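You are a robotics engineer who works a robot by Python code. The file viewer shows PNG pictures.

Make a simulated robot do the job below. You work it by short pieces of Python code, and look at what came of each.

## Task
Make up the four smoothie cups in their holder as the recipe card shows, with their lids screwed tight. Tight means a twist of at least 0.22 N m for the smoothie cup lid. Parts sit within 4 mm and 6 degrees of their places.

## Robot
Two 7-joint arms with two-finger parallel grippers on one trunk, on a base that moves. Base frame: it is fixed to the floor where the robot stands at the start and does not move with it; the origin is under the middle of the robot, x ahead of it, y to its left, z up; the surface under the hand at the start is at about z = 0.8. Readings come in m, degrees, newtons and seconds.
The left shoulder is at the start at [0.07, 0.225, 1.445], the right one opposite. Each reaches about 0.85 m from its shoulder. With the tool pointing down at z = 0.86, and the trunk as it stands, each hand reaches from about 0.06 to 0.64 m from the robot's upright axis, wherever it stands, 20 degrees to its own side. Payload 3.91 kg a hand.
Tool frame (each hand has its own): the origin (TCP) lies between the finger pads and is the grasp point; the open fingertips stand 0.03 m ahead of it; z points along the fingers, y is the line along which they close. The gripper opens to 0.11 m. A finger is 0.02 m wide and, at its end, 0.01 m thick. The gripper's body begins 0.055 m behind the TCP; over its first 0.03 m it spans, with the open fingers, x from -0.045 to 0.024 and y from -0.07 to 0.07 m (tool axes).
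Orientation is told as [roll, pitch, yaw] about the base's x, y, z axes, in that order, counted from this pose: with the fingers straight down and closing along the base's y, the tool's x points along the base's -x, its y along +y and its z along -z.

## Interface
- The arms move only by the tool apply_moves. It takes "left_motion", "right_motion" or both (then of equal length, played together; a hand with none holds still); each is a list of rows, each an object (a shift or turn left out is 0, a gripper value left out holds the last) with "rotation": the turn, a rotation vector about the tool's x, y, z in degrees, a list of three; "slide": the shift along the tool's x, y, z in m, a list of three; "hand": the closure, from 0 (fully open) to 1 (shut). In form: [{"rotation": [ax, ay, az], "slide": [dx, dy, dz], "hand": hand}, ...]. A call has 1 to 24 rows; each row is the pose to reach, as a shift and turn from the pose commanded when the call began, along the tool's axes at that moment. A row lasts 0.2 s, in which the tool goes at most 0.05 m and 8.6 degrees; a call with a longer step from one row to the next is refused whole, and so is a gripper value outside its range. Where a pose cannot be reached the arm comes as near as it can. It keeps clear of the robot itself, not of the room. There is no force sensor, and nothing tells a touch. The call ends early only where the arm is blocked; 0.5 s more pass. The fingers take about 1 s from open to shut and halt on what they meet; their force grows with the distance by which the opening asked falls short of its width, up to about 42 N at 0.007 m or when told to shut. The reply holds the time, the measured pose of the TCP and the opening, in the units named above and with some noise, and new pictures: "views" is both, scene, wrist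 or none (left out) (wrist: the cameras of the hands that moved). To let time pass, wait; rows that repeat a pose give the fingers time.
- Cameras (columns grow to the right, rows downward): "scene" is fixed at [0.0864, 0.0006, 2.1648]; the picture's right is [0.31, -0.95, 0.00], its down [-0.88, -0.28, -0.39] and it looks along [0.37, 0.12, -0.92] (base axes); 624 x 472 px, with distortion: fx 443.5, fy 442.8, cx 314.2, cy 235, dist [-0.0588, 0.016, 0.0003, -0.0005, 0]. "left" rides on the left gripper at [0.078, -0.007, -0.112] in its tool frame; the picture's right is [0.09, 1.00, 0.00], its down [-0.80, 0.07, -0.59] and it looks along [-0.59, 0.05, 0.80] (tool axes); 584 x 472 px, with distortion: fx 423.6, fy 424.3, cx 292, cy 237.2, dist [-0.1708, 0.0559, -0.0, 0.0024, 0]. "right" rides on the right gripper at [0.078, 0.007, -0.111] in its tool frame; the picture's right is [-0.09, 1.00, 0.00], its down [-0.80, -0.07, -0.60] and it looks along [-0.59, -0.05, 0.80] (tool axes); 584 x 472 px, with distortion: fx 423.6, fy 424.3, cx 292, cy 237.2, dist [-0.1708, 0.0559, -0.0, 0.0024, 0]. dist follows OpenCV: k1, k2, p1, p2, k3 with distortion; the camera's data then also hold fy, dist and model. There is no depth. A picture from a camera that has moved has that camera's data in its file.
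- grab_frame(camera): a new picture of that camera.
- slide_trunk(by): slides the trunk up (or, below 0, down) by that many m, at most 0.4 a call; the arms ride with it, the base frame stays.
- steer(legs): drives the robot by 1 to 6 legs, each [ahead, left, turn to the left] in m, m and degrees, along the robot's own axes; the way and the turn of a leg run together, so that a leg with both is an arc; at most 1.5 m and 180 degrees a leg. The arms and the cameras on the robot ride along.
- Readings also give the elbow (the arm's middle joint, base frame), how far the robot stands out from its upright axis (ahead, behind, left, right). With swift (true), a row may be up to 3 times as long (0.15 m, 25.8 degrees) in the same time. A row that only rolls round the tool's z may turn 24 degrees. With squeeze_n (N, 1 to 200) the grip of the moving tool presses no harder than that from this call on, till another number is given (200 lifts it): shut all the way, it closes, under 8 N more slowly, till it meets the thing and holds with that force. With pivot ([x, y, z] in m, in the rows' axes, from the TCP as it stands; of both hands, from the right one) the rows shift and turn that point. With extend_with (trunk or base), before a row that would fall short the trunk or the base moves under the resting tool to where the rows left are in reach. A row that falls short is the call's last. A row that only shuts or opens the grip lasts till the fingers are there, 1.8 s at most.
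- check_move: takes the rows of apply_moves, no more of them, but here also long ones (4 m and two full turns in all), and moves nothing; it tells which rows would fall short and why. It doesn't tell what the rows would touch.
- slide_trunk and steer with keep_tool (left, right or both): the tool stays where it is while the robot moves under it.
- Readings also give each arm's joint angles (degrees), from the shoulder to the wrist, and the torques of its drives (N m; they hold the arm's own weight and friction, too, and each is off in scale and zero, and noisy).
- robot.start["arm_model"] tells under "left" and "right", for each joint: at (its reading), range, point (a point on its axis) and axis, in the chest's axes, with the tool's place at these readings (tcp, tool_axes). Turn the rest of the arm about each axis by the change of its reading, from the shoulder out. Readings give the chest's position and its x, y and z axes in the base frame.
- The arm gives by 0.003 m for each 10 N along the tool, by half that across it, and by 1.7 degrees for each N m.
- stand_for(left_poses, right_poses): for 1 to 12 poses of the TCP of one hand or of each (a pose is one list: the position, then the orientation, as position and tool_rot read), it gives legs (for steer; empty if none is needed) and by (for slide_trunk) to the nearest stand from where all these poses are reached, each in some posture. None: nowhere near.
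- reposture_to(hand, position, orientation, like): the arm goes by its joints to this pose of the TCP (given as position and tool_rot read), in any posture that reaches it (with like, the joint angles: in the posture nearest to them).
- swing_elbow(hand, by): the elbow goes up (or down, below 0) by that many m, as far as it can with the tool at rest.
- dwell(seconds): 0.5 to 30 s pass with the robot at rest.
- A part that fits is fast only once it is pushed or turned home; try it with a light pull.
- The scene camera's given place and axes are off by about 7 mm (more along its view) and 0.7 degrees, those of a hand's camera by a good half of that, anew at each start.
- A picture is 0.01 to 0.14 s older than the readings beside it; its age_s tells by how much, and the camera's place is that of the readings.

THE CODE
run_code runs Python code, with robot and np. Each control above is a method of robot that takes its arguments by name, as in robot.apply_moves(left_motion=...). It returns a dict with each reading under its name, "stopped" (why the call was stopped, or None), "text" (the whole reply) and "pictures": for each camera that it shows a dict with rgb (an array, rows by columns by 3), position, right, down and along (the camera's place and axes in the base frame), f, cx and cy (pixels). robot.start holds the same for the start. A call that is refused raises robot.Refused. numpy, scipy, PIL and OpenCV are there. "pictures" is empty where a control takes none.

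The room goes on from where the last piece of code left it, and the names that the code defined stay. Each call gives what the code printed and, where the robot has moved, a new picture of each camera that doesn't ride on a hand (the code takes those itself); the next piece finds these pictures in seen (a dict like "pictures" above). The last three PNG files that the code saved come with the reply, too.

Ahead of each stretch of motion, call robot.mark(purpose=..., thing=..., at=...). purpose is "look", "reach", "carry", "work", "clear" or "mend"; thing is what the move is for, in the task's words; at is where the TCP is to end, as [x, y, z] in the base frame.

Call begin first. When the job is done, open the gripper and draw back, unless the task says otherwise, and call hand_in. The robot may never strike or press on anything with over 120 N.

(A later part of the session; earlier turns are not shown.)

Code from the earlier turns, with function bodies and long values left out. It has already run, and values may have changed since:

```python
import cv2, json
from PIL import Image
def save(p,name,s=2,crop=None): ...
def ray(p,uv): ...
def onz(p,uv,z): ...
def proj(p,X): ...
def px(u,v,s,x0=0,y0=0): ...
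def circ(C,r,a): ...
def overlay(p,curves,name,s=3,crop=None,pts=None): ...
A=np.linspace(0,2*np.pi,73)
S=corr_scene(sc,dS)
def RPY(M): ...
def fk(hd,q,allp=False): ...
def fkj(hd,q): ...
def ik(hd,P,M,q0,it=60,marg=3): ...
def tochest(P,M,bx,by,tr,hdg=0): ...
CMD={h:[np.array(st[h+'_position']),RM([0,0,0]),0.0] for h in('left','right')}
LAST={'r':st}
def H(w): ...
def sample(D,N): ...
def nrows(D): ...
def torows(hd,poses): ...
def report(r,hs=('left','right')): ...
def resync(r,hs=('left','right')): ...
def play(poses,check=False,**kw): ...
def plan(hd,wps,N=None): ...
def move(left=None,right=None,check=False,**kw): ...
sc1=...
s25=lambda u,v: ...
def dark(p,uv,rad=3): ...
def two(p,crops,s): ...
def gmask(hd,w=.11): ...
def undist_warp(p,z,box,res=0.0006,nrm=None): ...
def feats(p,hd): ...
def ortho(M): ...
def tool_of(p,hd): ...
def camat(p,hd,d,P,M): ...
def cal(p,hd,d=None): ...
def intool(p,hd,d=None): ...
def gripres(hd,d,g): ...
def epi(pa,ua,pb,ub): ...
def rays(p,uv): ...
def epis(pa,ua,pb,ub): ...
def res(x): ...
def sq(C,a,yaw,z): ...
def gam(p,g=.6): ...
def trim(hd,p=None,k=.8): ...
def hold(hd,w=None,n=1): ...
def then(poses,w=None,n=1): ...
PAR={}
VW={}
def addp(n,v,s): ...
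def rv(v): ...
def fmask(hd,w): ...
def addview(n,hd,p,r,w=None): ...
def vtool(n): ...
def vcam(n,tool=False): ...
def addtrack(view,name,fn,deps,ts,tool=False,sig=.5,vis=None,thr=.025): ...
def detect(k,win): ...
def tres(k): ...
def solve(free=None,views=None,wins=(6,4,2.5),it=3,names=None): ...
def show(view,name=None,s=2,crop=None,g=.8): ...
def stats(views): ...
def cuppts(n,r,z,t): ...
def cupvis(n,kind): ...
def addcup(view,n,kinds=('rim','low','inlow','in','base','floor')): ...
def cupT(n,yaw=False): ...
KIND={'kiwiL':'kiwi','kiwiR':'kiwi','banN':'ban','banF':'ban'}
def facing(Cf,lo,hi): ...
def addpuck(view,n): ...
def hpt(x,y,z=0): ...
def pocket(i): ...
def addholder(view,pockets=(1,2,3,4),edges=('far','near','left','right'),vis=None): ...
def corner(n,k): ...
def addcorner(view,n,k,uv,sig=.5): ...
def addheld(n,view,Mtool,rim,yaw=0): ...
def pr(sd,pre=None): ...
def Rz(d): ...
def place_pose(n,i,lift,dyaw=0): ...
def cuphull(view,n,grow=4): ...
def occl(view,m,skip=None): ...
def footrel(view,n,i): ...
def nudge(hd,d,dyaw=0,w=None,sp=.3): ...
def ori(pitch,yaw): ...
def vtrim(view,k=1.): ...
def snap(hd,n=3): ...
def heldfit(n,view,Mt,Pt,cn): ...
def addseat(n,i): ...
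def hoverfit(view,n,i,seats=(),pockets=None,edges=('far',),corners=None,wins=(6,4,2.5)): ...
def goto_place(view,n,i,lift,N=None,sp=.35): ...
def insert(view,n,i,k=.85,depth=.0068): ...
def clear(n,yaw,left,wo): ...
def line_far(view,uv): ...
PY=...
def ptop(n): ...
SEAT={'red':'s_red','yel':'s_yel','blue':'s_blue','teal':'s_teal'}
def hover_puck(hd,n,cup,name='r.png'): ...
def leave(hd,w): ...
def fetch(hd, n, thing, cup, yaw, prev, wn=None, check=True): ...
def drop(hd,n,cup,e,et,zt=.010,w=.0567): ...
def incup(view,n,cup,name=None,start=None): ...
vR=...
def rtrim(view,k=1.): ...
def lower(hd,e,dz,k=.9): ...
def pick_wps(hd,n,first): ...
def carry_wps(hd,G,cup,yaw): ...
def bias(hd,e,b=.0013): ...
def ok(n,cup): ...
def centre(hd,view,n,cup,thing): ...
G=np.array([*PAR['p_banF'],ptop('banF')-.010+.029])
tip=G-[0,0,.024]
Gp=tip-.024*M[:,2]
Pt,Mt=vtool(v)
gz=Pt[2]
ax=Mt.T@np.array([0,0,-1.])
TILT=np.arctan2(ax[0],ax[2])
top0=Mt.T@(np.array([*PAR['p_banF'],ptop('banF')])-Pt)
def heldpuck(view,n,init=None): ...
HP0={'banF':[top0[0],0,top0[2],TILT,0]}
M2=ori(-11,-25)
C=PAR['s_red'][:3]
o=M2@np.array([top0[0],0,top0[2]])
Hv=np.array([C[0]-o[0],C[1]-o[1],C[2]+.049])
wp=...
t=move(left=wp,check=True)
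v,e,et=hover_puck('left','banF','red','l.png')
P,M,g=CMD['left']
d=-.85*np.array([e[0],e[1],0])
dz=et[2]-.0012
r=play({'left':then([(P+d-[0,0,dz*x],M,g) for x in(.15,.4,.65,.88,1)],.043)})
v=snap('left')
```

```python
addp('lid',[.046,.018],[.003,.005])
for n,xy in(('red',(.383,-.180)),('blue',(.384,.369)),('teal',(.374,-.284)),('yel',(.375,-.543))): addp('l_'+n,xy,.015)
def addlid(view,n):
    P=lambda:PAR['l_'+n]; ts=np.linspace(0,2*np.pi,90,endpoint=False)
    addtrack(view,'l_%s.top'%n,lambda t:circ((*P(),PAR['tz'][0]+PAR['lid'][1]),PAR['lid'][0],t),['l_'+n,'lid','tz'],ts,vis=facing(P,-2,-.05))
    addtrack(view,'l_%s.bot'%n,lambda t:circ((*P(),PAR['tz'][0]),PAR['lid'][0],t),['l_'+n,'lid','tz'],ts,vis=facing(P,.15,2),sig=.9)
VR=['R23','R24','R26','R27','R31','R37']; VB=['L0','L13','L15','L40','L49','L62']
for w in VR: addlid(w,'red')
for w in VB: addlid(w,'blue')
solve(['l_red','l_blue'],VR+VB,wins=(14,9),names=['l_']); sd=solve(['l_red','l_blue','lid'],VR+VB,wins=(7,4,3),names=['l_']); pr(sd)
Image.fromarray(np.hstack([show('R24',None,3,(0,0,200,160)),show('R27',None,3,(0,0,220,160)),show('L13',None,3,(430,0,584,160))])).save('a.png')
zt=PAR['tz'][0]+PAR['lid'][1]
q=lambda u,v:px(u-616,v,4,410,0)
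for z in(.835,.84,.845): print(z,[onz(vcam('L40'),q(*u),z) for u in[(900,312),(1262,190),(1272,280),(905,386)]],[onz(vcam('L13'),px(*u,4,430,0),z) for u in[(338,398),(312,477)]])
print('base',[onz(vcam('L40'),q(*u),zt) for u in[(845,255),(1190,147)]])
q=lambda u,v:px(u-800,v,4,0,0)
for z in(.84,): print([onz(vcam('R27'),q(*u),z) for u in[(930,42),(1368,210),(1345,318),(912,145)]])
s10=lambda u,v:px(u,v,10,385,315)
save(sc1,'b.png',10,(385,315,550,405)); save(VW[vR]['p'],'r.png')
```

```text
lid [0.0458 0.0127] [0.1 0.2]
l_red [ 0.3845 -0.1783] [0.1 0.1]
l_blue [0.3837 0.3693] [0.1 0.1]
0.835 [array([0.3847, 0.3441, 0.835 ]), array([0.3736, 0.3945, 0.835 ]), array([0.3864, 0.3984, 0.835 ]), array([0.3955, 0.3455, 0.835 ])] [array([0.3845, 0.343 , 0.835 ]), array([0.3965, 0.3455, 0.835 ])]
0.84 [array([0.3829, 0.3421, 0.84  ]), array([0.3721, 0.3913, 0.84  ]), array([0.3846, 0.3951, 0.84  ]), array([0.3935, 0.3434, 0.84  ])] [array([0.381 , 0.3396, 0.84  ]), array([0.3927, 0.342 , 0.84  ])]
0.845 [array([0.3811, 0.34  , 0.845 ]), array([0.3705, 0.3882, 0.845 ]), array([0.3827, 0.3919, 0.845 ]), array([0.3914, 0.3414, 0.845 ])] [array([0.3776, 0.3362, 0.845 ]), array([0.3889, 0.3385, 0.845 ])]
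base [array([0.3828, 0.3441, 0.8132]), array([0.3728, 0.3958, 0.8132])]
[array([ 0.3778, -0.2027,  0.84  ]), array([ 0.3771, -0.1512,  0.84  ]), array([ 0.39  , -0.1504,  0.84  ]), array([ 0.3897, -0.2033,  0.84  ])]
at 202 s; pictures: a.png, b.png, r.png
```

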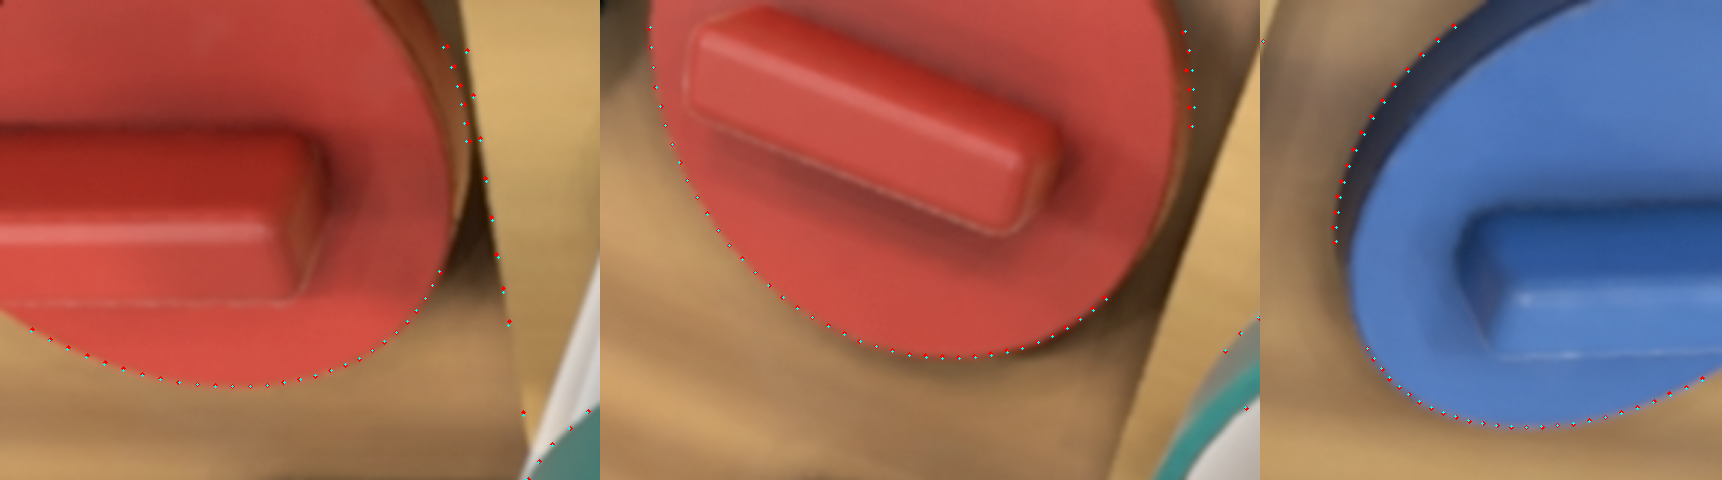

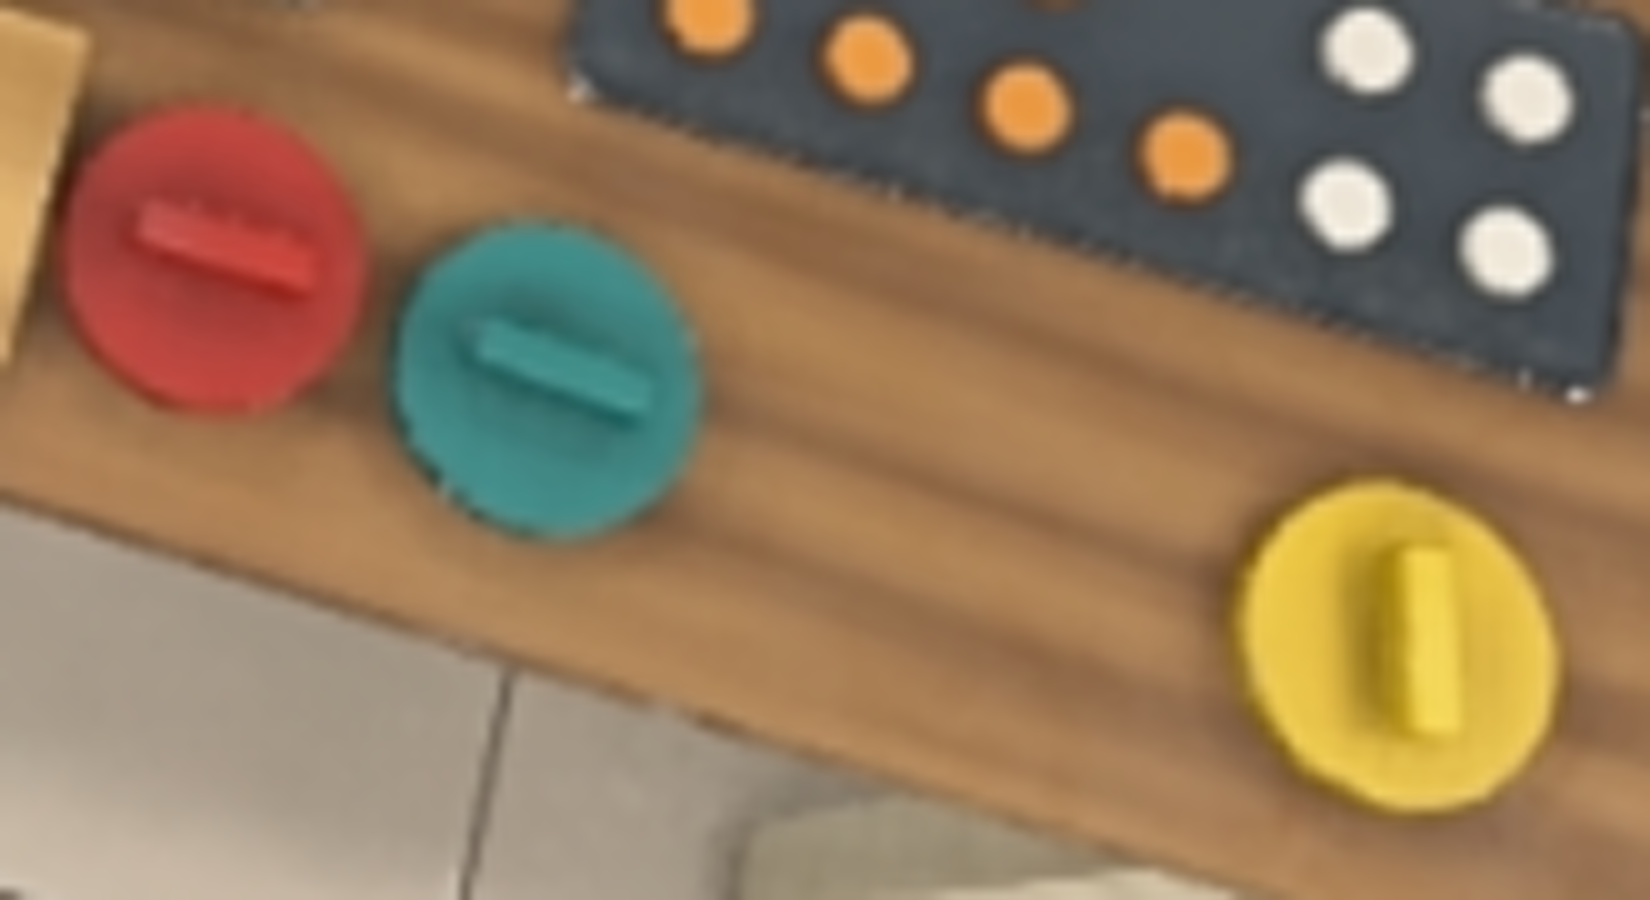

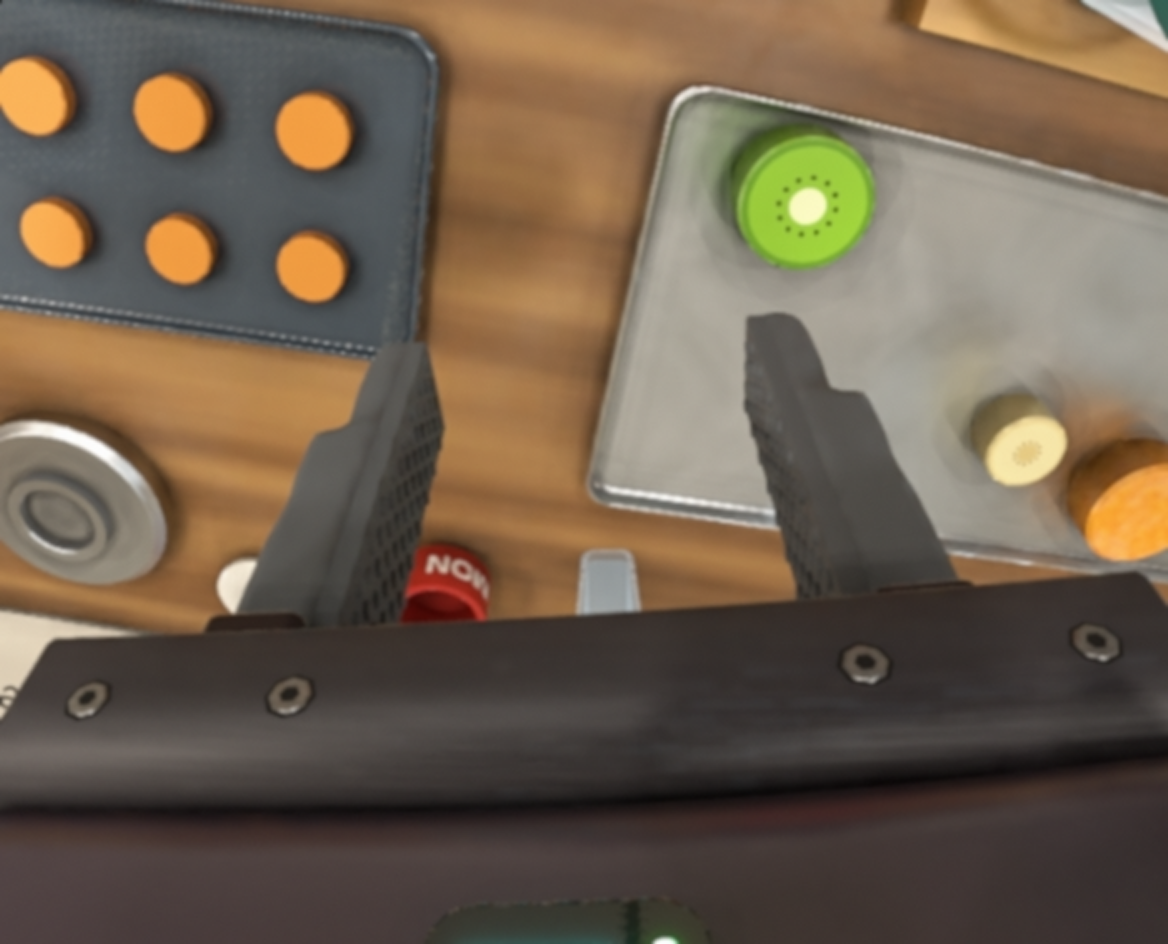

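```python
def barang(a,b):
    p,q=onz(S,s10(*a),.837),onz(S,s10(*b),.837); d=q-p; return np.degrees(np.arctan2(d[1],d[0]))%180,(p+q)/2
print(barang((143,218),(318,270)),barang((480,338),(650,400)),barang((1427,550),(1437,735)))
print([onz(S,s10(*u),.813) for u in[(213,258),(548,381),(1397,646)]])
BAR={'red':90.3,'blue':101.6}
Pb=np.array([*PAR['l_blue'],.93])
robot.mark(purpose='clear',thing='banana slice',at=Pb.tolist())
P0=CMD['left'][0].copy()
wp=[(np.array([P0[0]-.004,P0[1]+.002,.952]),None,.043,.6,0),(np.array([P0[0]-.004,P0[1]+.008,.975]),ori(-8,-30),.043,1,.015),((.384,.355,.965),ori(0,-70),.032,1,.02),(Pb,ori(0,BAR['blue']-180),.032,.7)]
t=move(left=wp,check=True); assert 'every row' in t
r=move(left=wp); vB=snap('left')
PY['kiwiR']=15
v,e,et=fetch('right','kiwiR','kiwi slice','blue',25,None)
addlid(vB,'blue'); solve(['v_'+vB],[vB],wins=(6,4,3)); stats([vB]); show(vB,'l.png');
```

```text
(np.float64(90.49255209258334), array([ 0.3849, -0.1807,  0.837 ])) (np.float64(86.8130833451629), array([ 0.3783, -0.2846,  0.837 ])) (np.float64(11.008293047411598), array([ 0.3756, -0.5454,  0.837 ]))
[array([ 0.3845, -0.1798,  0.813 ]), array([ 0.3785, -0.2856,  0.813 ]), array([ 0.3765, -0.5452,  0.813 ])]
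check 10 every row is in reach
t 204.7 stopped None
  left [0.3811, 0.3675, 0.9303] [-0.1, 0.1, -78.4] w 0.0337 err [-2.6 -1.8  0.3] q [63.1, 73.9, -125.7, 122.1, -34.9, -35.8, 43.7] tq [5.05, 3.37, 2.66, 5.09, 0.01, -0.12, -0.05]
  ! left joints allow a turn about the tool's z of: [220.0, -130.0]
check 16 every row is in reach
t 209.8 stopped None
  right [0.4975, -0.1417, 0.846] [0.2, 0.0, 15.3] w 0.0452 err [-0.5  1.9  1.2] q [-21.1, 0.7, 0.4, 94.5, -5.8, -72.7, -9.5] tq [3.76, 0.89, 2.12, 6.7, 0.13, -0.2, -0.05]
  ! right joints allow a turn about the tool's z of: [50.0, -310.0]
t 214.2 stopped None
  right [0.384, 0.0322, 0.9613] [0.4, 0.0, 25.5] w 0.0452 err [-0.8  0.6 -0.6] q [-20.9, 23.9, -46.8, 120.6, -1.4, -88.1, 27.6] tq [0.97, -0.1, 1.54, 7.45, 0.1, -0.14, -0.01]
  ! right joints allow a turn about the tool's z of: [200.0, -250.0]
R65 [ 0.2 -0.2  1.5] [-0.01 -0.02 -0.  ] hp_kiwiRR65.top:24/0.21 hp_kiwiRR65.topn:22/1.21 hp_kiwiRR65.bot:25/0.39 s_blue.rim:17/0.25 s_blue.low:24/0.25 s_blue.inlow:10/0.37 s_blue.in:18/0.20 s_yel.rim:21/1.11 s_yel.low:23/0.66 s_yel.inlow:34/0.61 s_yel.in:21/0.85 s_teal.rim:23/0.14 s_teal.low:18/1.03 s_teal.inlow:25/0.87 s_teal.in:17/1.58
puck in tool [-0.0017 -0.      0.0239  0.0667  0.0007] centre-rim [0.0006 0.0001 0.0176] tool-rim [-0.0003 -0.0005  0.0505] tilt [ 0.3  0.  25.4] cup [0.3848 0.0316 0.9129]
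L64 [0.9 0.5 0.5] [ 0.02 -0.05 -0.  ] l_blue.top:51/0.18
at 214 s; pictures: scene, r.png, l.png
```

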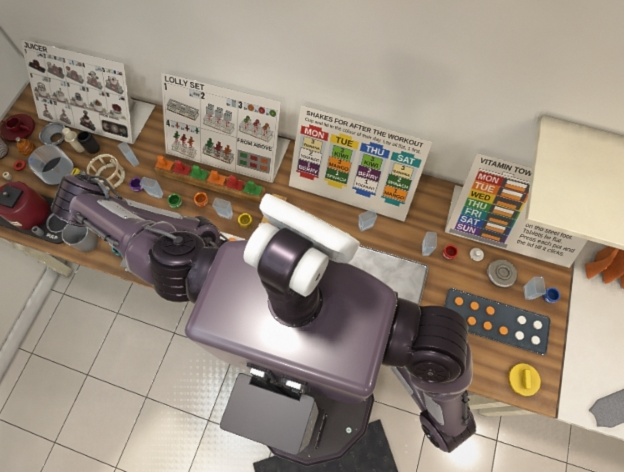

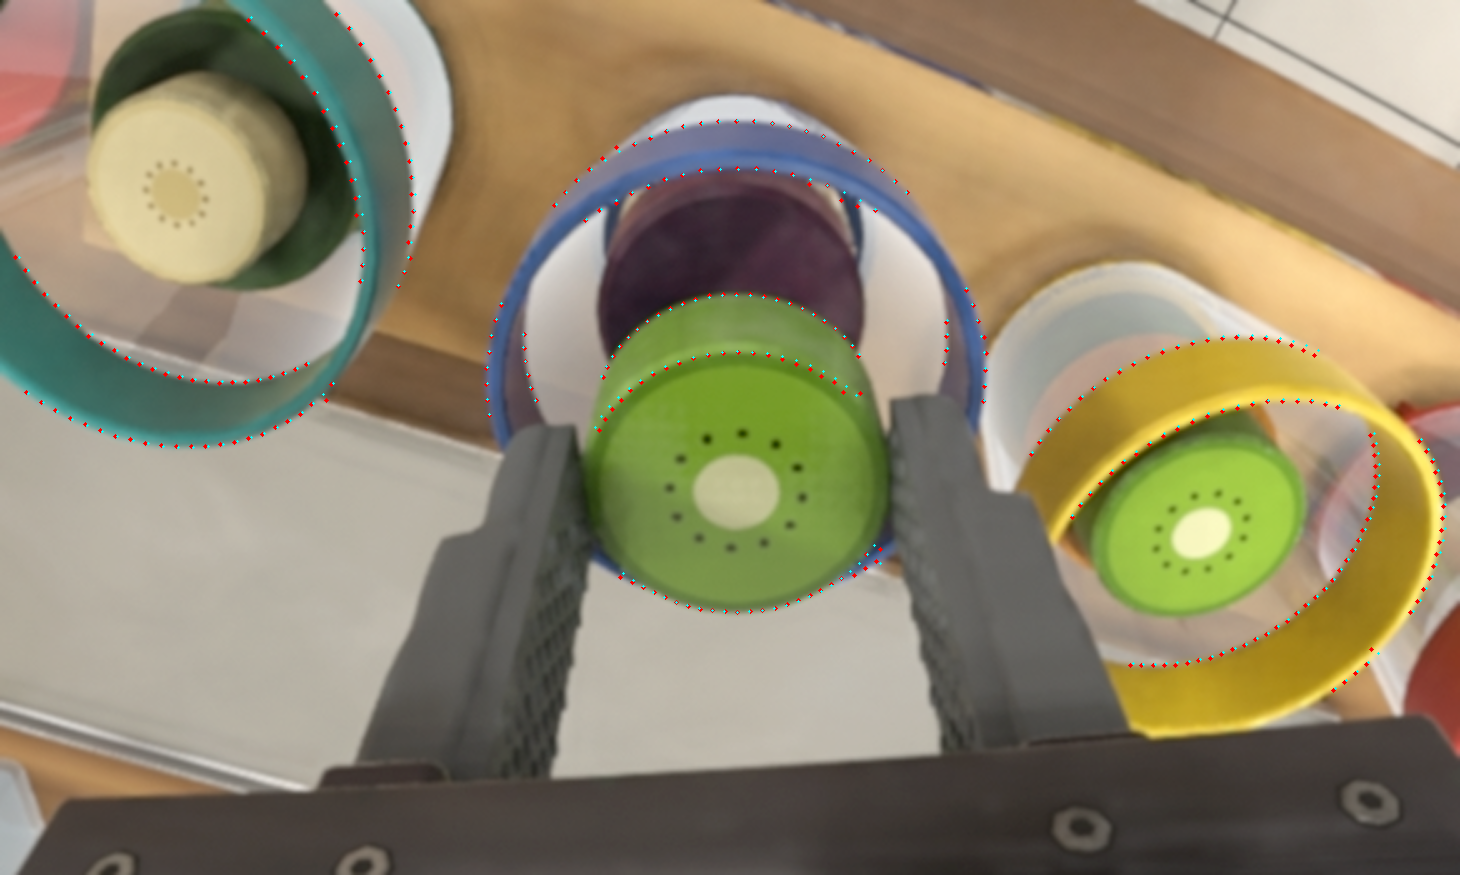

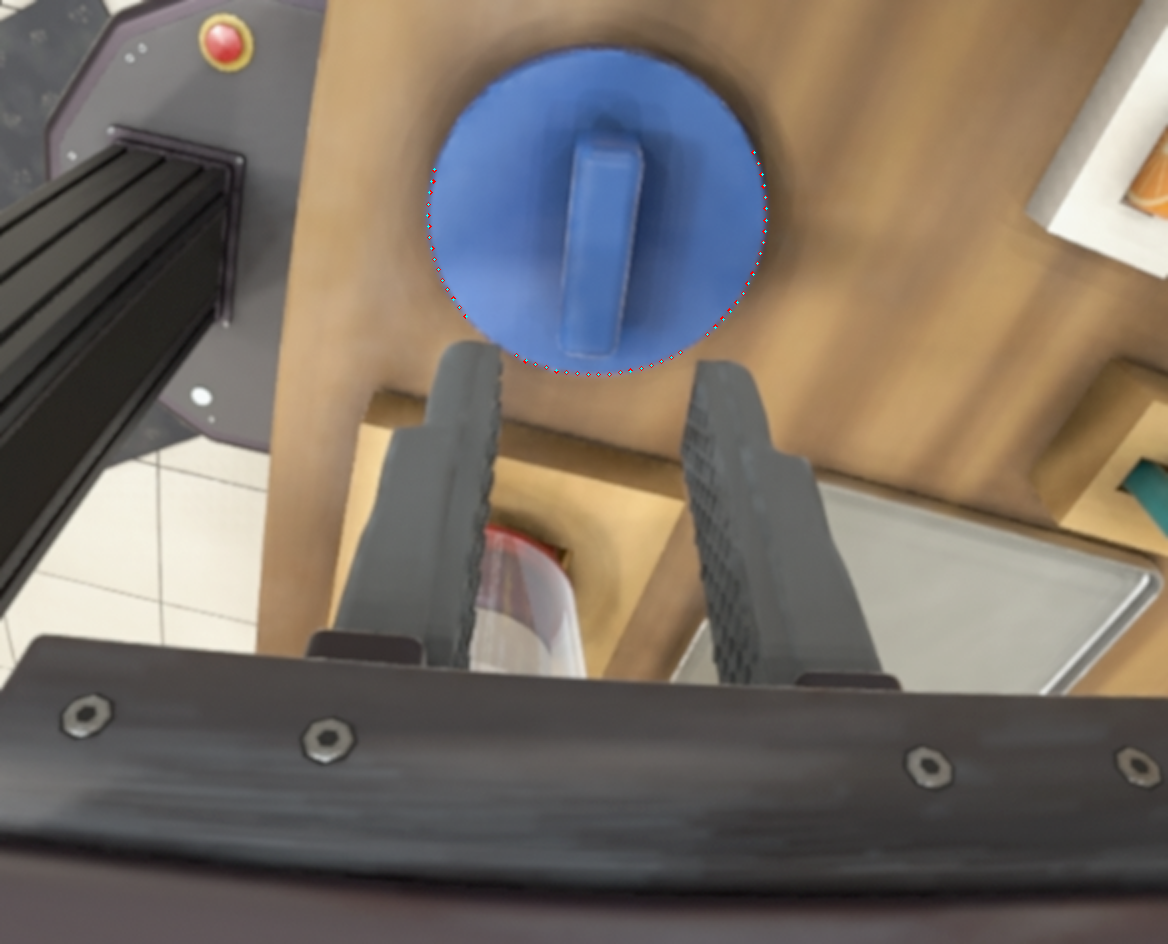

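```python
im=drop('right','kiwiR','blue',e,et,zt=.0055,w=.051); Image.fromarray(im).save('a.png')
assert ok('kiwiR','blue')
BAR.update(teal=86.8,yel=11.0); addp('l_teal',(.3785,-.284),.01); addp('l_yel',(.3765,-.5435),.01)
ZL=.8487
def lid_look(hd,n,name):
    v=snap(hd); addlid(v,n); solve(['v_'+v,'l_'+n],wins=(8,5,3),views=[v],names=['l_'+n]); stats([v]); P,M=vtool(v)
    print(n,PAR['l_'+n],'tool',P,'cmd err',P-CMD[hd][0])
    c_=PAR['l_'+n]; bar=np.array([[.0265,.007],[.0265,-.007],[-.0265,-.007],[-.0265,.007],[.0265,.007]])@Rz(BAR[n])[:2,:2].T+c_
    overlay(gam(vcam(v),.8),[np.c_[bar,np.full(5,.837)],circ((*c_,.8132),.0458,A)],name,3,(130,0,460,300)); return v
P0=CMD['right'][0].copy(); Pl=np.array([*PAR['l_teal'],.905])
wp=leave('right',.051)+[((.385,-.255,.975),ori(0,78),.032,1,.04),(Pl,ori(0,BAR['teal']),.032,.7)]
t=move(right=wp+[(Pl-[0,0,.056],None,None)],check=True); assert 'every row' in t
robot.mark(purpose='reach',thing='teal smoothie cup lid',at=[*PAR['l_teal'],ZL])
r=move(right=wp); v=lid_look('right','teal','r.png')
```

```text
t 215.8 stopped None
  right [0.3836, 0.0302, 0.9181] [0.1, 0.0, 25.6] w 0.051 err [-0.7 -1.3  1.2] q [-19.7, 23.1, -47.4, 112.6, -1.3, -81.5, 27.6] tq [0.56, -0.73, 2.16, 7.32, 0.08, -0.24, -0.14]
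  ! right joints allow a turn about the tool's z of: [200.0, -340.0]
kiwiR in blue offset mm [ 0.4  0.6 -0.5] pts 36 35 res px 0.14
check 13 right hand would fall short: row 9, 10, 11, 12, 13 (row 9: the arm would meet the robot's body; short by 0.035 m and 7.0 degrees; another posture of the arm reaches the last pose; with extend_with the robot looks for a place from which the rows are in reach)
Traceback (most recent call last):
  File "code74", line 13, in <module>
    t=move(right=wp+[(Pl-[0,0,.056],None,None)],check=True); assert 'every row' in t
                                                                    ^^^^^^^^^^^^^^^^
AssertionError
at 216 s; pictures: scene, a.png
```

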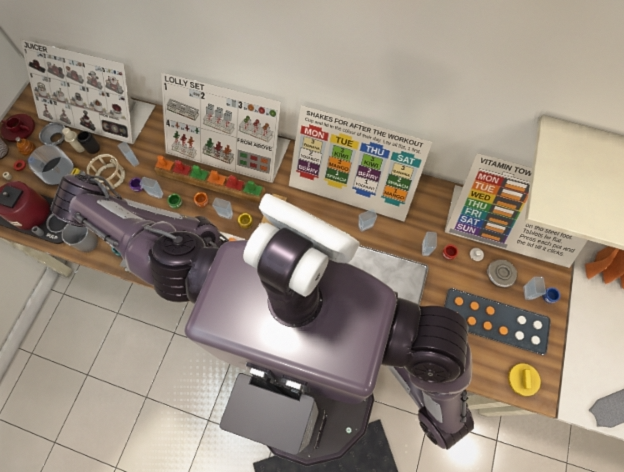

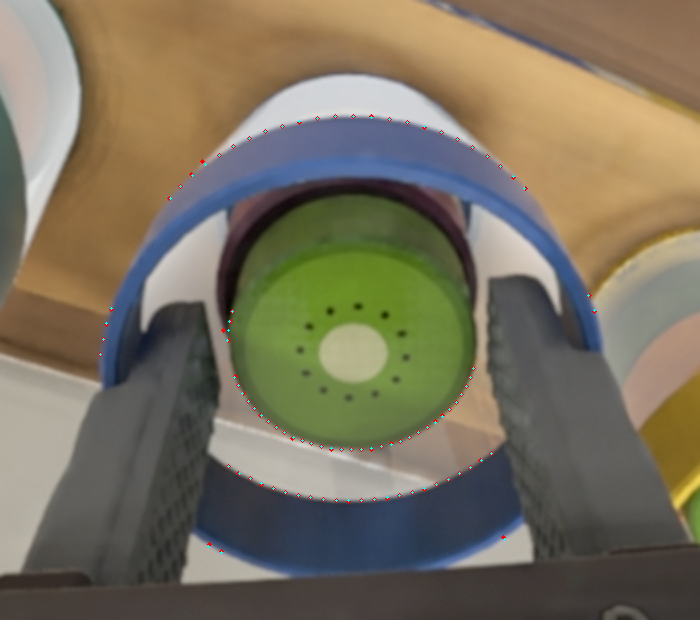

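```python
r=LAST['r']; print(r['right_elbow'],r['chest position'])
def chk(hd,wp):
    ps=plan(hd,wp); N=len(ps); k=list(range(N)) if N<=24 else np.linspace(0,N-1,24).round().astype(int)
    return N,robot.check_move(**{hd+'_motion':torows(hd,[ps[i] for i in k])})['text'][:230]
lv=leave('right',.051); Lt=np.array([*PAR['l_teal'],0]); Ly=np.array([*PAR['l_yel'],0]); Lr=np.array([*PAR['l_red'],0]); Z=lambda z:np.array([0,0,z])
print('red',chk('right',lv+[(Lr+Z(.975),ori(0,80),.032),(Lr+Z(.90),ori(0,90),.032),(Lr+Z(ZL),None,None)]))
print('yel',chk('right',lv+[((.46,-.2,.985),ori(0,20),.032),(Ly+Z(.96),ori(0,11),.032),(Ly+Z(ZL),None,None)]))
print('teal via ahead',chk('right',lv+[((.50,-.15,.985),ori(0,55),.032),((.48,-.30,.95),ori(0,80),.032),(Lt+Z(.89),ori(0,87),.032),(Lt+Z(ZL),None,None)]))
print('teal -93',chk('right',lv+[((.385,-.2,.985),ori(0,-50),.032),(Lt+Z(.93),ori(0,-93),.032),(Lt+Z(ZL),None,None)]))
print('teal low',chk('right',lv+[((.385,-.14,.975),ori(0,55),.032),(Lt+Z(.88),ori(0,87),.032),(Lt+Z(ZL),None,None)]))
CP=np.array(r['chest position'])-[.163,.061,0]; CA=np.array(r['chest axes']).T
OFFT=np.array([.026,0.001,-.009])
def ikw(hd,P,M,q0):
    p,m=tochest(np.array(P)-OFFT,M,.163,.061,0); q,e,pts=ik(hd,p,m,q0); return q.round(0),round(e,4),(np.array(r['chest position'])+CA@pts[3]).round(3)
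for nm,P,y,q0 in[('teal',Lt+Z(ZL),267,[55,65,-110,120,-40,-38,-145]),('teal',Lt+Z(ZL),87,[55,65,-110,120,-40,-38,35]),('cup4',(.385,-.072,.952),280,[40,50,-100,120,-50,-48,-160]),('cup2',(.385,.136,.952),330,[50,10,-110,105,-65,-40,-160]),('cup1',(.385,.24,.952),350,[55,-5,-110,90,-65,-35,-160]),('yel',Ly+Z(ZL),191,[40,70,-90,90,-40,-38,-100])]:
    print(nm,y,ikw('right',P,ori(0,y),q0))
```

```text
[0.1526, -0.2649, 1.1735] [0.1817, 0.085, 1.4453]
red (13, 'every row is in reach')
yel (18, 'every row is in reach')
teal via ahead (15, "right hand would fall short: row 12, 13, 14, 15 (row 12: the arm would meet the robot's body; short by 0.043 m and 3.0 degrees; another posture of the arm reaches the last pose; with extend_with the robot looks for a place from wh")
teal -93 (20, "right hand would fall short: row 13, 14, 15, 16, 17, 18, 19, 20 (row 13: the arm would meet the robot's body; short by 0.006 m and 3.0 degrees; another posture of the arm reaches the last pose; with extend_with the robot looks for")
teal low (12, 'every row is in reach')
teal 267 (array([  46.,   73., -118.,  102.,  -21.,  -23., -159.]), np.float64(0.0001), array([ 0.287, -0.423,  1.37 ]))
teal 87 (array([  46.,   73., -118.,  102.,  -21.,  -23.,   21.]), np.float64(0.0001), array([ 0.287, -0.423,  1.37 ]))
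cup4 280 (array([  39.,   51.,  -92.,  123.,  -67.,  -47., -127.]), np.float64(0.0001), array([ 0.348, -0.363,  1.292]))
cup2 330 (array([  52.,    3., -103.,   98.,  -80.,  -39., -144.]), np.float64(0.0005), array([ 0.453, -0.137,  1.261]))
cup1 350 (array([  56.,  -18., -108.,   77.,  -76.,  -29., -163.]), np.float64(0.0004), array([ 0.445, -0.029,  1.288]))
yel 191 (array([  27.,   77.,  -97.,   62.,  -21.,   15., -105.]), np.float64(0.0), array([ 0.254, -0.43 ,  1.371]))
at 216 s; pictures: scene
```

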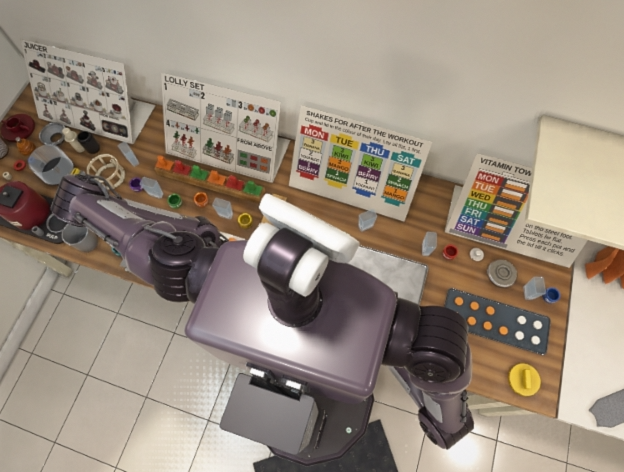

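```python
C1=PAR['s_red'][:3]
print('red to cup1',chk('right',lv+[(Lr+Z(.975),ori(0,80),.032),(Lr+Z(.90),ori(0,90),.032),(Lr+Z(ZL),None,None),(Lr+Z(1.0),ori(0,120),None),((.385,.03,1.0),ori(0,170),None),((.385,.24,1.0),ori(0,220),None),((.385,.24,.945),None,None)]))
q0=np.array(r['right_joint angles'])
qa,_,_=ikw('right',(.388,.03,1.0),ori(0,25),q0)
for like,y in(([46,73,-118,102,-21,-23,-159],267),([30,65,-95,115,-25,-35,-150],267)):
    qb,err,el=ikw('right',Lt+Z(.96),ori(0,y),like); print(qa,qb,el)
    for f in np.linspace(0,1,7):
        P,M=fk('right',qa+(qb-qa)*f); Pw=np.array(r['chest position'])+CA@P+OFFT; Mw=CA@M; print('  ',Pw.round(3),'tilt',np.degrees(np.arccos(-Mw[2,2])).round(0),'cam',(Pw+Mw@[.078,0,-.112]).round(3))
```

```text
red to cup1 (30, 'right hand would fall short: row 22, 23, 24 (row 22: joint 5, 7 at its end (1 is at the shoulder); short by 0.015 m and 168.0 degrees; the last pose is in reach with the trunk moved by -0.4 m; with extend_with the robot looks for ')
[-22.  21. -44. 127.  -3. -97.  26.] [  56.   92. -113.  123.  -38.  -25. -159.] [ 0.219 -0.442  1.439]
   [0.39  0.031 1.001] tilt 0.0 cam [ 0.319 -0.001  1.113]
   [0.42  0.038 0.994] tilt 13.0 cam [ 0.377 -0.043  1.095]
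   [0.433 0.016 0.976] tilt 19.0 cam [ 0.441 -0.059  1.09 ]
   [ 0.437 -0.04   0.954] tilt 19.0 cam [ 0.476 -0.066  1.082]
   [ 0.433 -0.123  0.941] tilt 14.0 cam [ 0.472 -0.091  1.068]
   [ 0.415 -0.212  0.944] tilt 7.0 cam [ 0.437 -0.144  1.06 ]
   [ 0.377 -0.281  0.96 ] tilt 1.0 cam [ 0.381 -0.204  1.072]
[-22.  21. -44. 127.  -3. -97.  26.] [  36.   92.  -93.  123.  -38.  -25. -159.] [ 0.222 -0.442  1.441]
   [0.39  0.031 1.001] tilt 0.0 cam [ 0.319 -0.001  1.113]
   [0.417 0.026 0.988] tilt 12.0 cam [ 0.373 -0.052  1.091]
   [0.43  0.001 0.97 ] tilt 18.0 cam [ 0.436 -0.075  1.083]
   [ 0.433 -0.048  0.951] tilt 18.0 cam [ 0.472 -0.08   1.077]
   [ 0.427 -0.121  0.939] tilt 14.0 cam [ 0.47  -0.096  1.066]
   [ 0.41  -0.205  0.942] tilt 7.0 cam [ 0.436 -0.141  1.059]
   [ 0.378 -0.284  0.961] tilt 1.0 cam [ 0.381 -0.206  1.073]
at 216 s; pictures: scene
```

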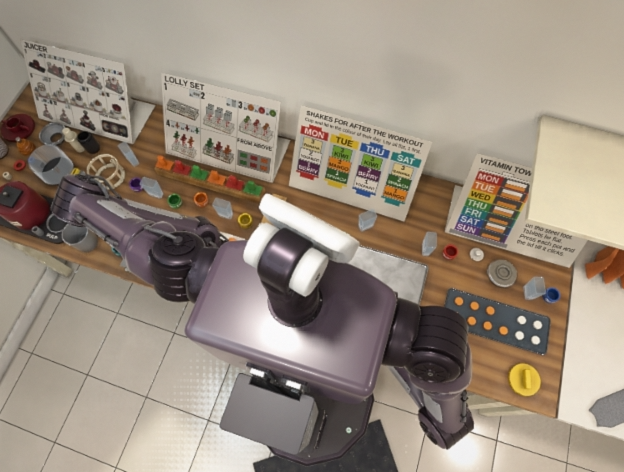

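```python
o,d=ray(S,(541,117)); Xc=o+d*(0.99-o[0])/d[0]; print('cabinet',Xc,onz(S,(527,211),Xc[2]))
P0=CMD['right'][0].copy()
robot.mark(purpose='clear',thing='kiwi slice',at=[.39,.02,1.03])
r=move(right=[(np.array([P0[0],P0[1],.955]),None,.051,.6,0),((.39,.02,1.03),None,.032)])
robot.mark(purpose='reach',thing='teal smoothie cup lid',at=[*PAR['l_teal'],ZL])
qb,err,el=ikw('right',Lt+Z(.99),ori(0,266.8),[30,60,-90,120,-30,-45,-150]); print(qb,el)
r=robot.reposture_to(hand='right',position=(Lt+Z(.99)).tolist(),orientation=[0,0,-93.2],like=qb.tolist())
CMD['right'][0]=Lt+Z(.99); CMD['right'][1]=ori(0,-93.2); report(r,['right']); print(r['right_elbow'])
v=lid_look('right','teal','r.png')
```

```text
cabinet [ 0.99   -0.3441  1.2126] [ 0.6904 -0.3401  1.2126]
t 217.4 stopped None
  right [0.3879, 0.0206, 1.0311] [0.2, -0.1, 25.3] w 0.035 err [-2.1  0.6  1.1] q [-22.6, 24.0, -44.4, 132.0, -0.1, -98.3, 24.1] tq [1.29, -0.54, 1.68, 7.22, 0.08, -0.28, -0.09]
  ! right joints allow a turn about the tool's z of: [170.0, -10.0]
[  34.   97.  -87.  128.  -41.  -23. -156.] [ 0.21  -0.442  1.463]
t 222.6 stopped None
  right [0.3792, -0.2849, 0.9906] [-0.2, -0.3, -93.1] w 0.037 err [ 0.7 -0.9  0.6] q [17.1, 96.0, -73.5, 127.2, -36.7, -24.7, -157.0] tq [4.27, 11.56, 5.41, 2.74, 0.02, -0.25, 0.0]
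[0.2384, -0.4566, 1.458]
R67 [-0.   0.   0.4] [-0.  0.  0.] l_teal.top:56/0.19
teal [ 0.3799 -0.2857] tool [ 0.3795 -0.2854  0.9905] cmd err [ 0.001  -0.0014  0.0005]
at 223 s; pictures: scene, r.png
```

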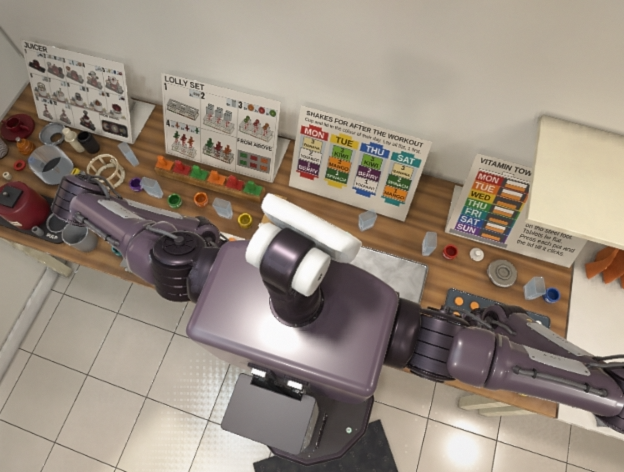

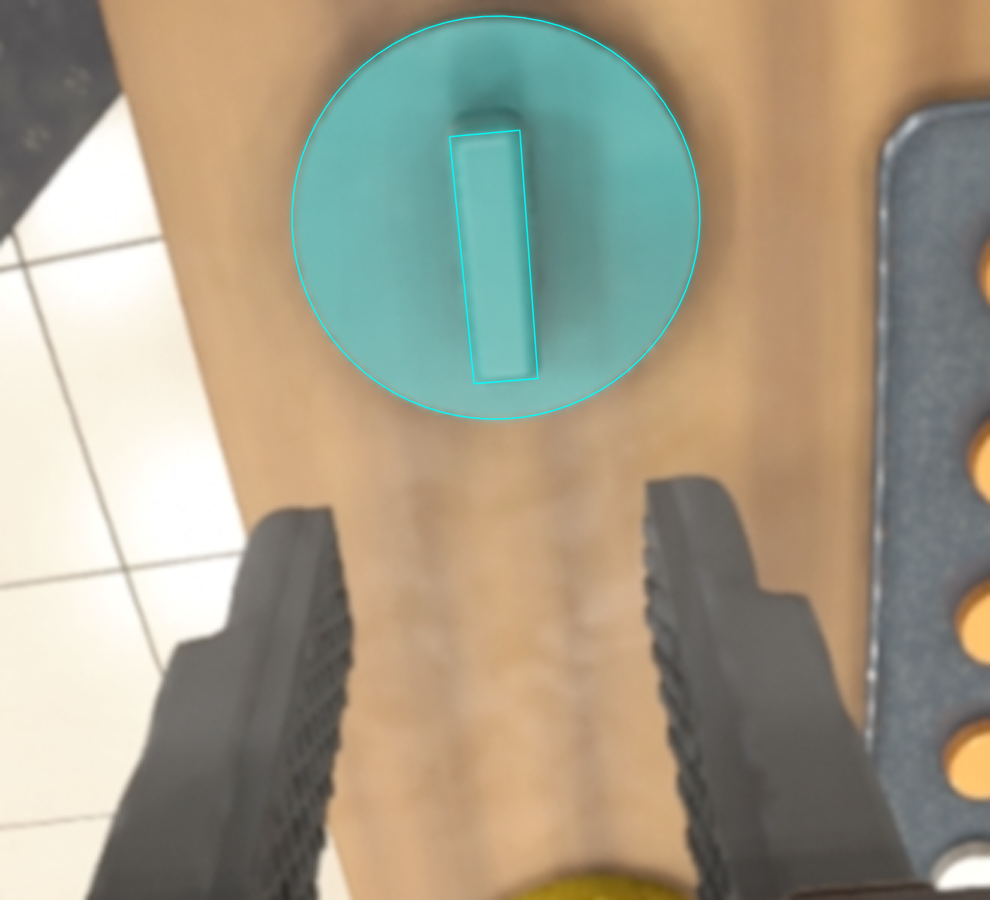

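```python
def heldlid(view,n):
    nm='hl_'+n+view; addp(nm,[0,0,ZL-.8132,0,0],[.003,.0004,.002,.01,.004]); ts=np.linspace(0,2*np.pi,120,endpoint=False)
    def pts(t,dz):
        q=PAR[nm]; Rm=rv(np.array([q[4],q[3],0])); return q[:3]+np.c_[PAR['lid'][0]*np.cos(t),PAR['lid'][0]*np.sin(t),np.full(len(t),dz)]@Rm.T
    addtrack(view,nm+'.top',lambda t:pts(t,0),[nm,'lid'],ts,True,vis=lambda X,C:X[:,0]<.015)
    addtrack(view,nm+'.topn',lambda t:pts(t,0),[nm,'lid'],ts,True,sig=.9,vis=lambda X,C:X[:,0]>.036,thr=.01)
    addtrack(view,nm+'.bot',lambda t:pts(t,PAR['lid'][1]),[nm,'lid'],ts,True,vis=lambda X,C:X[:,0]>.034)
    solve([nm],[view],wins=(7,4,3),names=[nm]); X=np.r_[pts(A,0),pts(A,PAR['lid'][1])]
    m=np.zeros((472,584),np.uint8); cv2.fillConvexPoly(m,cv2.convexHull(proj(vcam(view,True),X).astype(np.int32)),255)
    return nm,cv2.dilate(m,np.ones((7,7),np.uint8)),lambda:pts(A[:-1],PAR['lid'][1]).mean(0)
LIDDED=set()
def hover_lid(hd,cup,name,edges=('far','near','left','right')):
    v=snap(hd); nm,m,cen=heldlid(v,cup); s_=SEAT[cup]; addcup(v,s_,('low',))
    ks=list(SEAT); i=ks.index(cup); nb=[ks[j] for j in(i-1,i+1) if 0<=j<4]
    for j in nb:
        if j not in LIDDED: addcup(v,SEAT[j],('rim','low','inlow','in'))
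    addholder(v,(),edges)
    for j in ks:
        mm=cuphull(v,SEAT[j],8 if j in LIDDED else 4); occl(v,mm,skip='s_')
    occl(v,m); solve(['v_'+v],[v],wins=(6,4,2.5),names=['s_','H']); stats([v])
    P,M=vtool(v); e=P+M@cen()-PAR[s_][:3]; print('lid in tool',PAR[nm],'bottom-rim',e,'tool-rim',P-PAR[s_][:3],'tilt',RPY(M).round(1))
    if name: show(v,name,2.5,(0,0,584,350))
    return v,e,nm
def grab_lid(hd,n,yaw,sq=16):
    G=np.array([*PAR['l_'+n],ZL]); M=ori(0,yaw)
    wp=([(G+[0,0,.04],M,.032,.9,0)] if CMD[hd][0][2]>ZL+.07 else [])+[(G,M,.032,.35)]
    r=play({hd:then(plan(hd,wp),0.0)},squeeze_n=sq); assert .010<r[hd+'_grip_width']<.017; return G
vtrim(v,.8)
G=grab_lid('right','teal',266.8)
C=PAR['s_teal'][:3]; Hv=C+[0,0,.054]
wp=[(G+[0,0,.03],None,None,.7,0),(np.array([G[0],G[1]+.01,.99]),ori(0,280),None,1,.04),(Hv+[0,0,.018],ori(0,308),None,.9,.012),(Hv,ori(0,308),None,.3)]
print(chk('right',wp))
```

```text
t 225.5 stopped None
  right [0.3782, -0.2842, 0.8488] [0.2, 0.0, -93.4] w 0.0157 err [-1.7  1.5  0.1] q [11.0, 73.4, -77.7, 100.7, -24.4, -25.6, -168.9] tq [4.44, 11.98, 4.62, 2.66, 0.12, -0.13, -0.1]
  ! right joints allow a turn about the tool's z of: [360.0, -10.0]
(11, 'every row is in reach')
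at 225 s; pictures: scene
```

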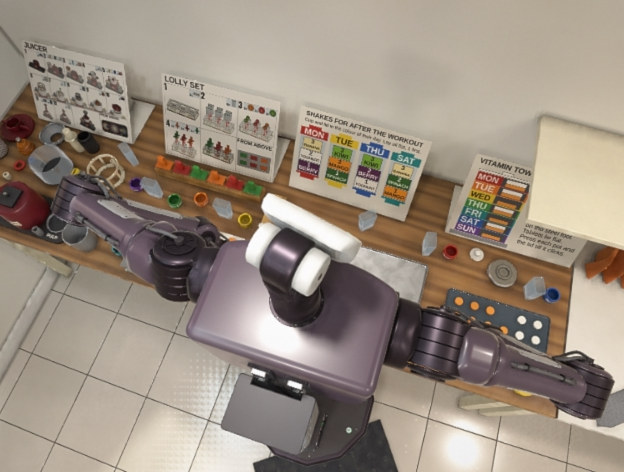

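```python
robot.mark(purpose='carry',thing='teal smoothie cup lid',at=(C+[0,0,.044]).tolist())
r=move(right=wp); v,e,hl=hover_lid('right','teal','r.png')
```

```text
t 228.9 stopped None
  right [0.3856, -0.0698, 0.9663] [0.0, -0.2, -52.3] w 0.0154 err [0.  2.2 0.3] q [34.9, 51.0, -87.2, 124.5, -69.4, -51.0, -155.1] tq [7.52, 4.14, 5.89, 4.76, 0.07, -0.06, 0.06]
  ! right joints allow a turn about the tool's z of: [330.0, -20.0]
R68 [-0.2  0.9  0.8] [ 0.03  0.   -0.03] hl_tealR68.top:45/0.27 hl_tealR68.topn:20/0.56 hl_tealR68.bot:27/0.07 s_blue.rim:25/0.19 s_blue.inlow:16/0.12 H.far:4/0.23 H.near:11/0.09
lid in tool [-0.0003 -0.0001  0.0377 -0.0112 -0.0008] bottom-rim [-0.0001  0.0021  0.005 ] tool-rim [-0.0005  0.0027  0.0553] tilt [  0.   -0.2 -52.3]
at 229 s; pictures: scene, r.png
```

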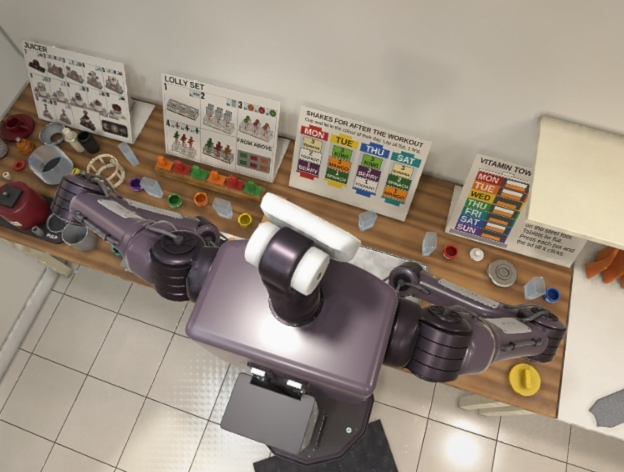

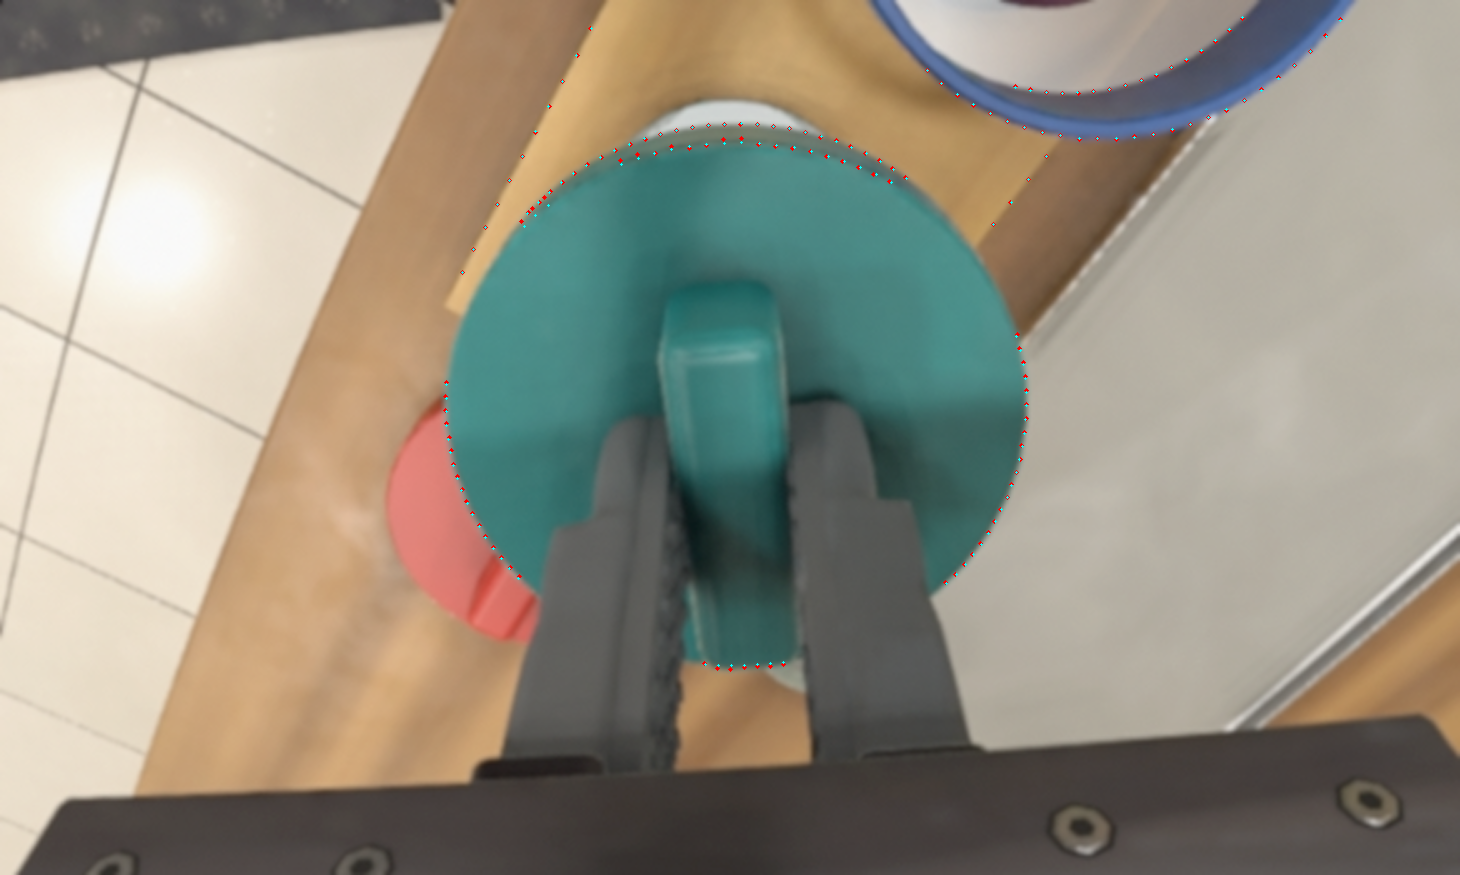

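```python
P,M,g=CMD['right']; M2=ori(0,RPY(M)[2]); d=-np.array([e[0],e[1],0])*.95; tq0=np.array(r['right_joint torques'])
r=play({'right':[(P+d*a-[0,0,z],M2,g) for a,z in((.8,.001),(1,.003),(1,.006),(1,.009),(1,.0105))]})
print(np.array(r['right_joint torques'])-tq0)
v,e,hl=hover_lid('right','teal','r.png')
```

```text
t 230.1 stopped None
  right [0.3857, -0.0732, 0.9561] [0.1, -0.1, -52.3] w 0.0154 err [-0.   0.8  0.6] q [34.3, 51.7, -87.9, 123.0, -65.6, -51.0, -158.9] tq [6.9, 5.22, 5.23, 4.5, 0.2, -0.09, -0.1]
  ! right joints allow a turn about the tool's z of: [340.0, -20.0]
[-0.62  1.08 -0.66 -0.26  0.13 -0.03 -0.16]
R69 [0.4 1.  0.9] [ 0.05 -0.02 -0.06] hl_tealR69.top:45/0.30 hl_tealR69.topn:19/1.05 hl_tealR69.bot:27/0.14 s_blue.rim:24/0.18 s_blue.inlow:15/0.11 H.far:5/0.21 H.near:11/0.12 H.right:1/0.12
lid in tool [-0.0003 -0.0001  0.0376 -0.0101 -0.0007] bottom-rim [ 0.0004 -0.0002 -0.0048] tool-rim [0.0001 0.0002 0.0455] tilt [  0.1  -0.  -52.4]
at 230 s; pictures: scene, r.png
```

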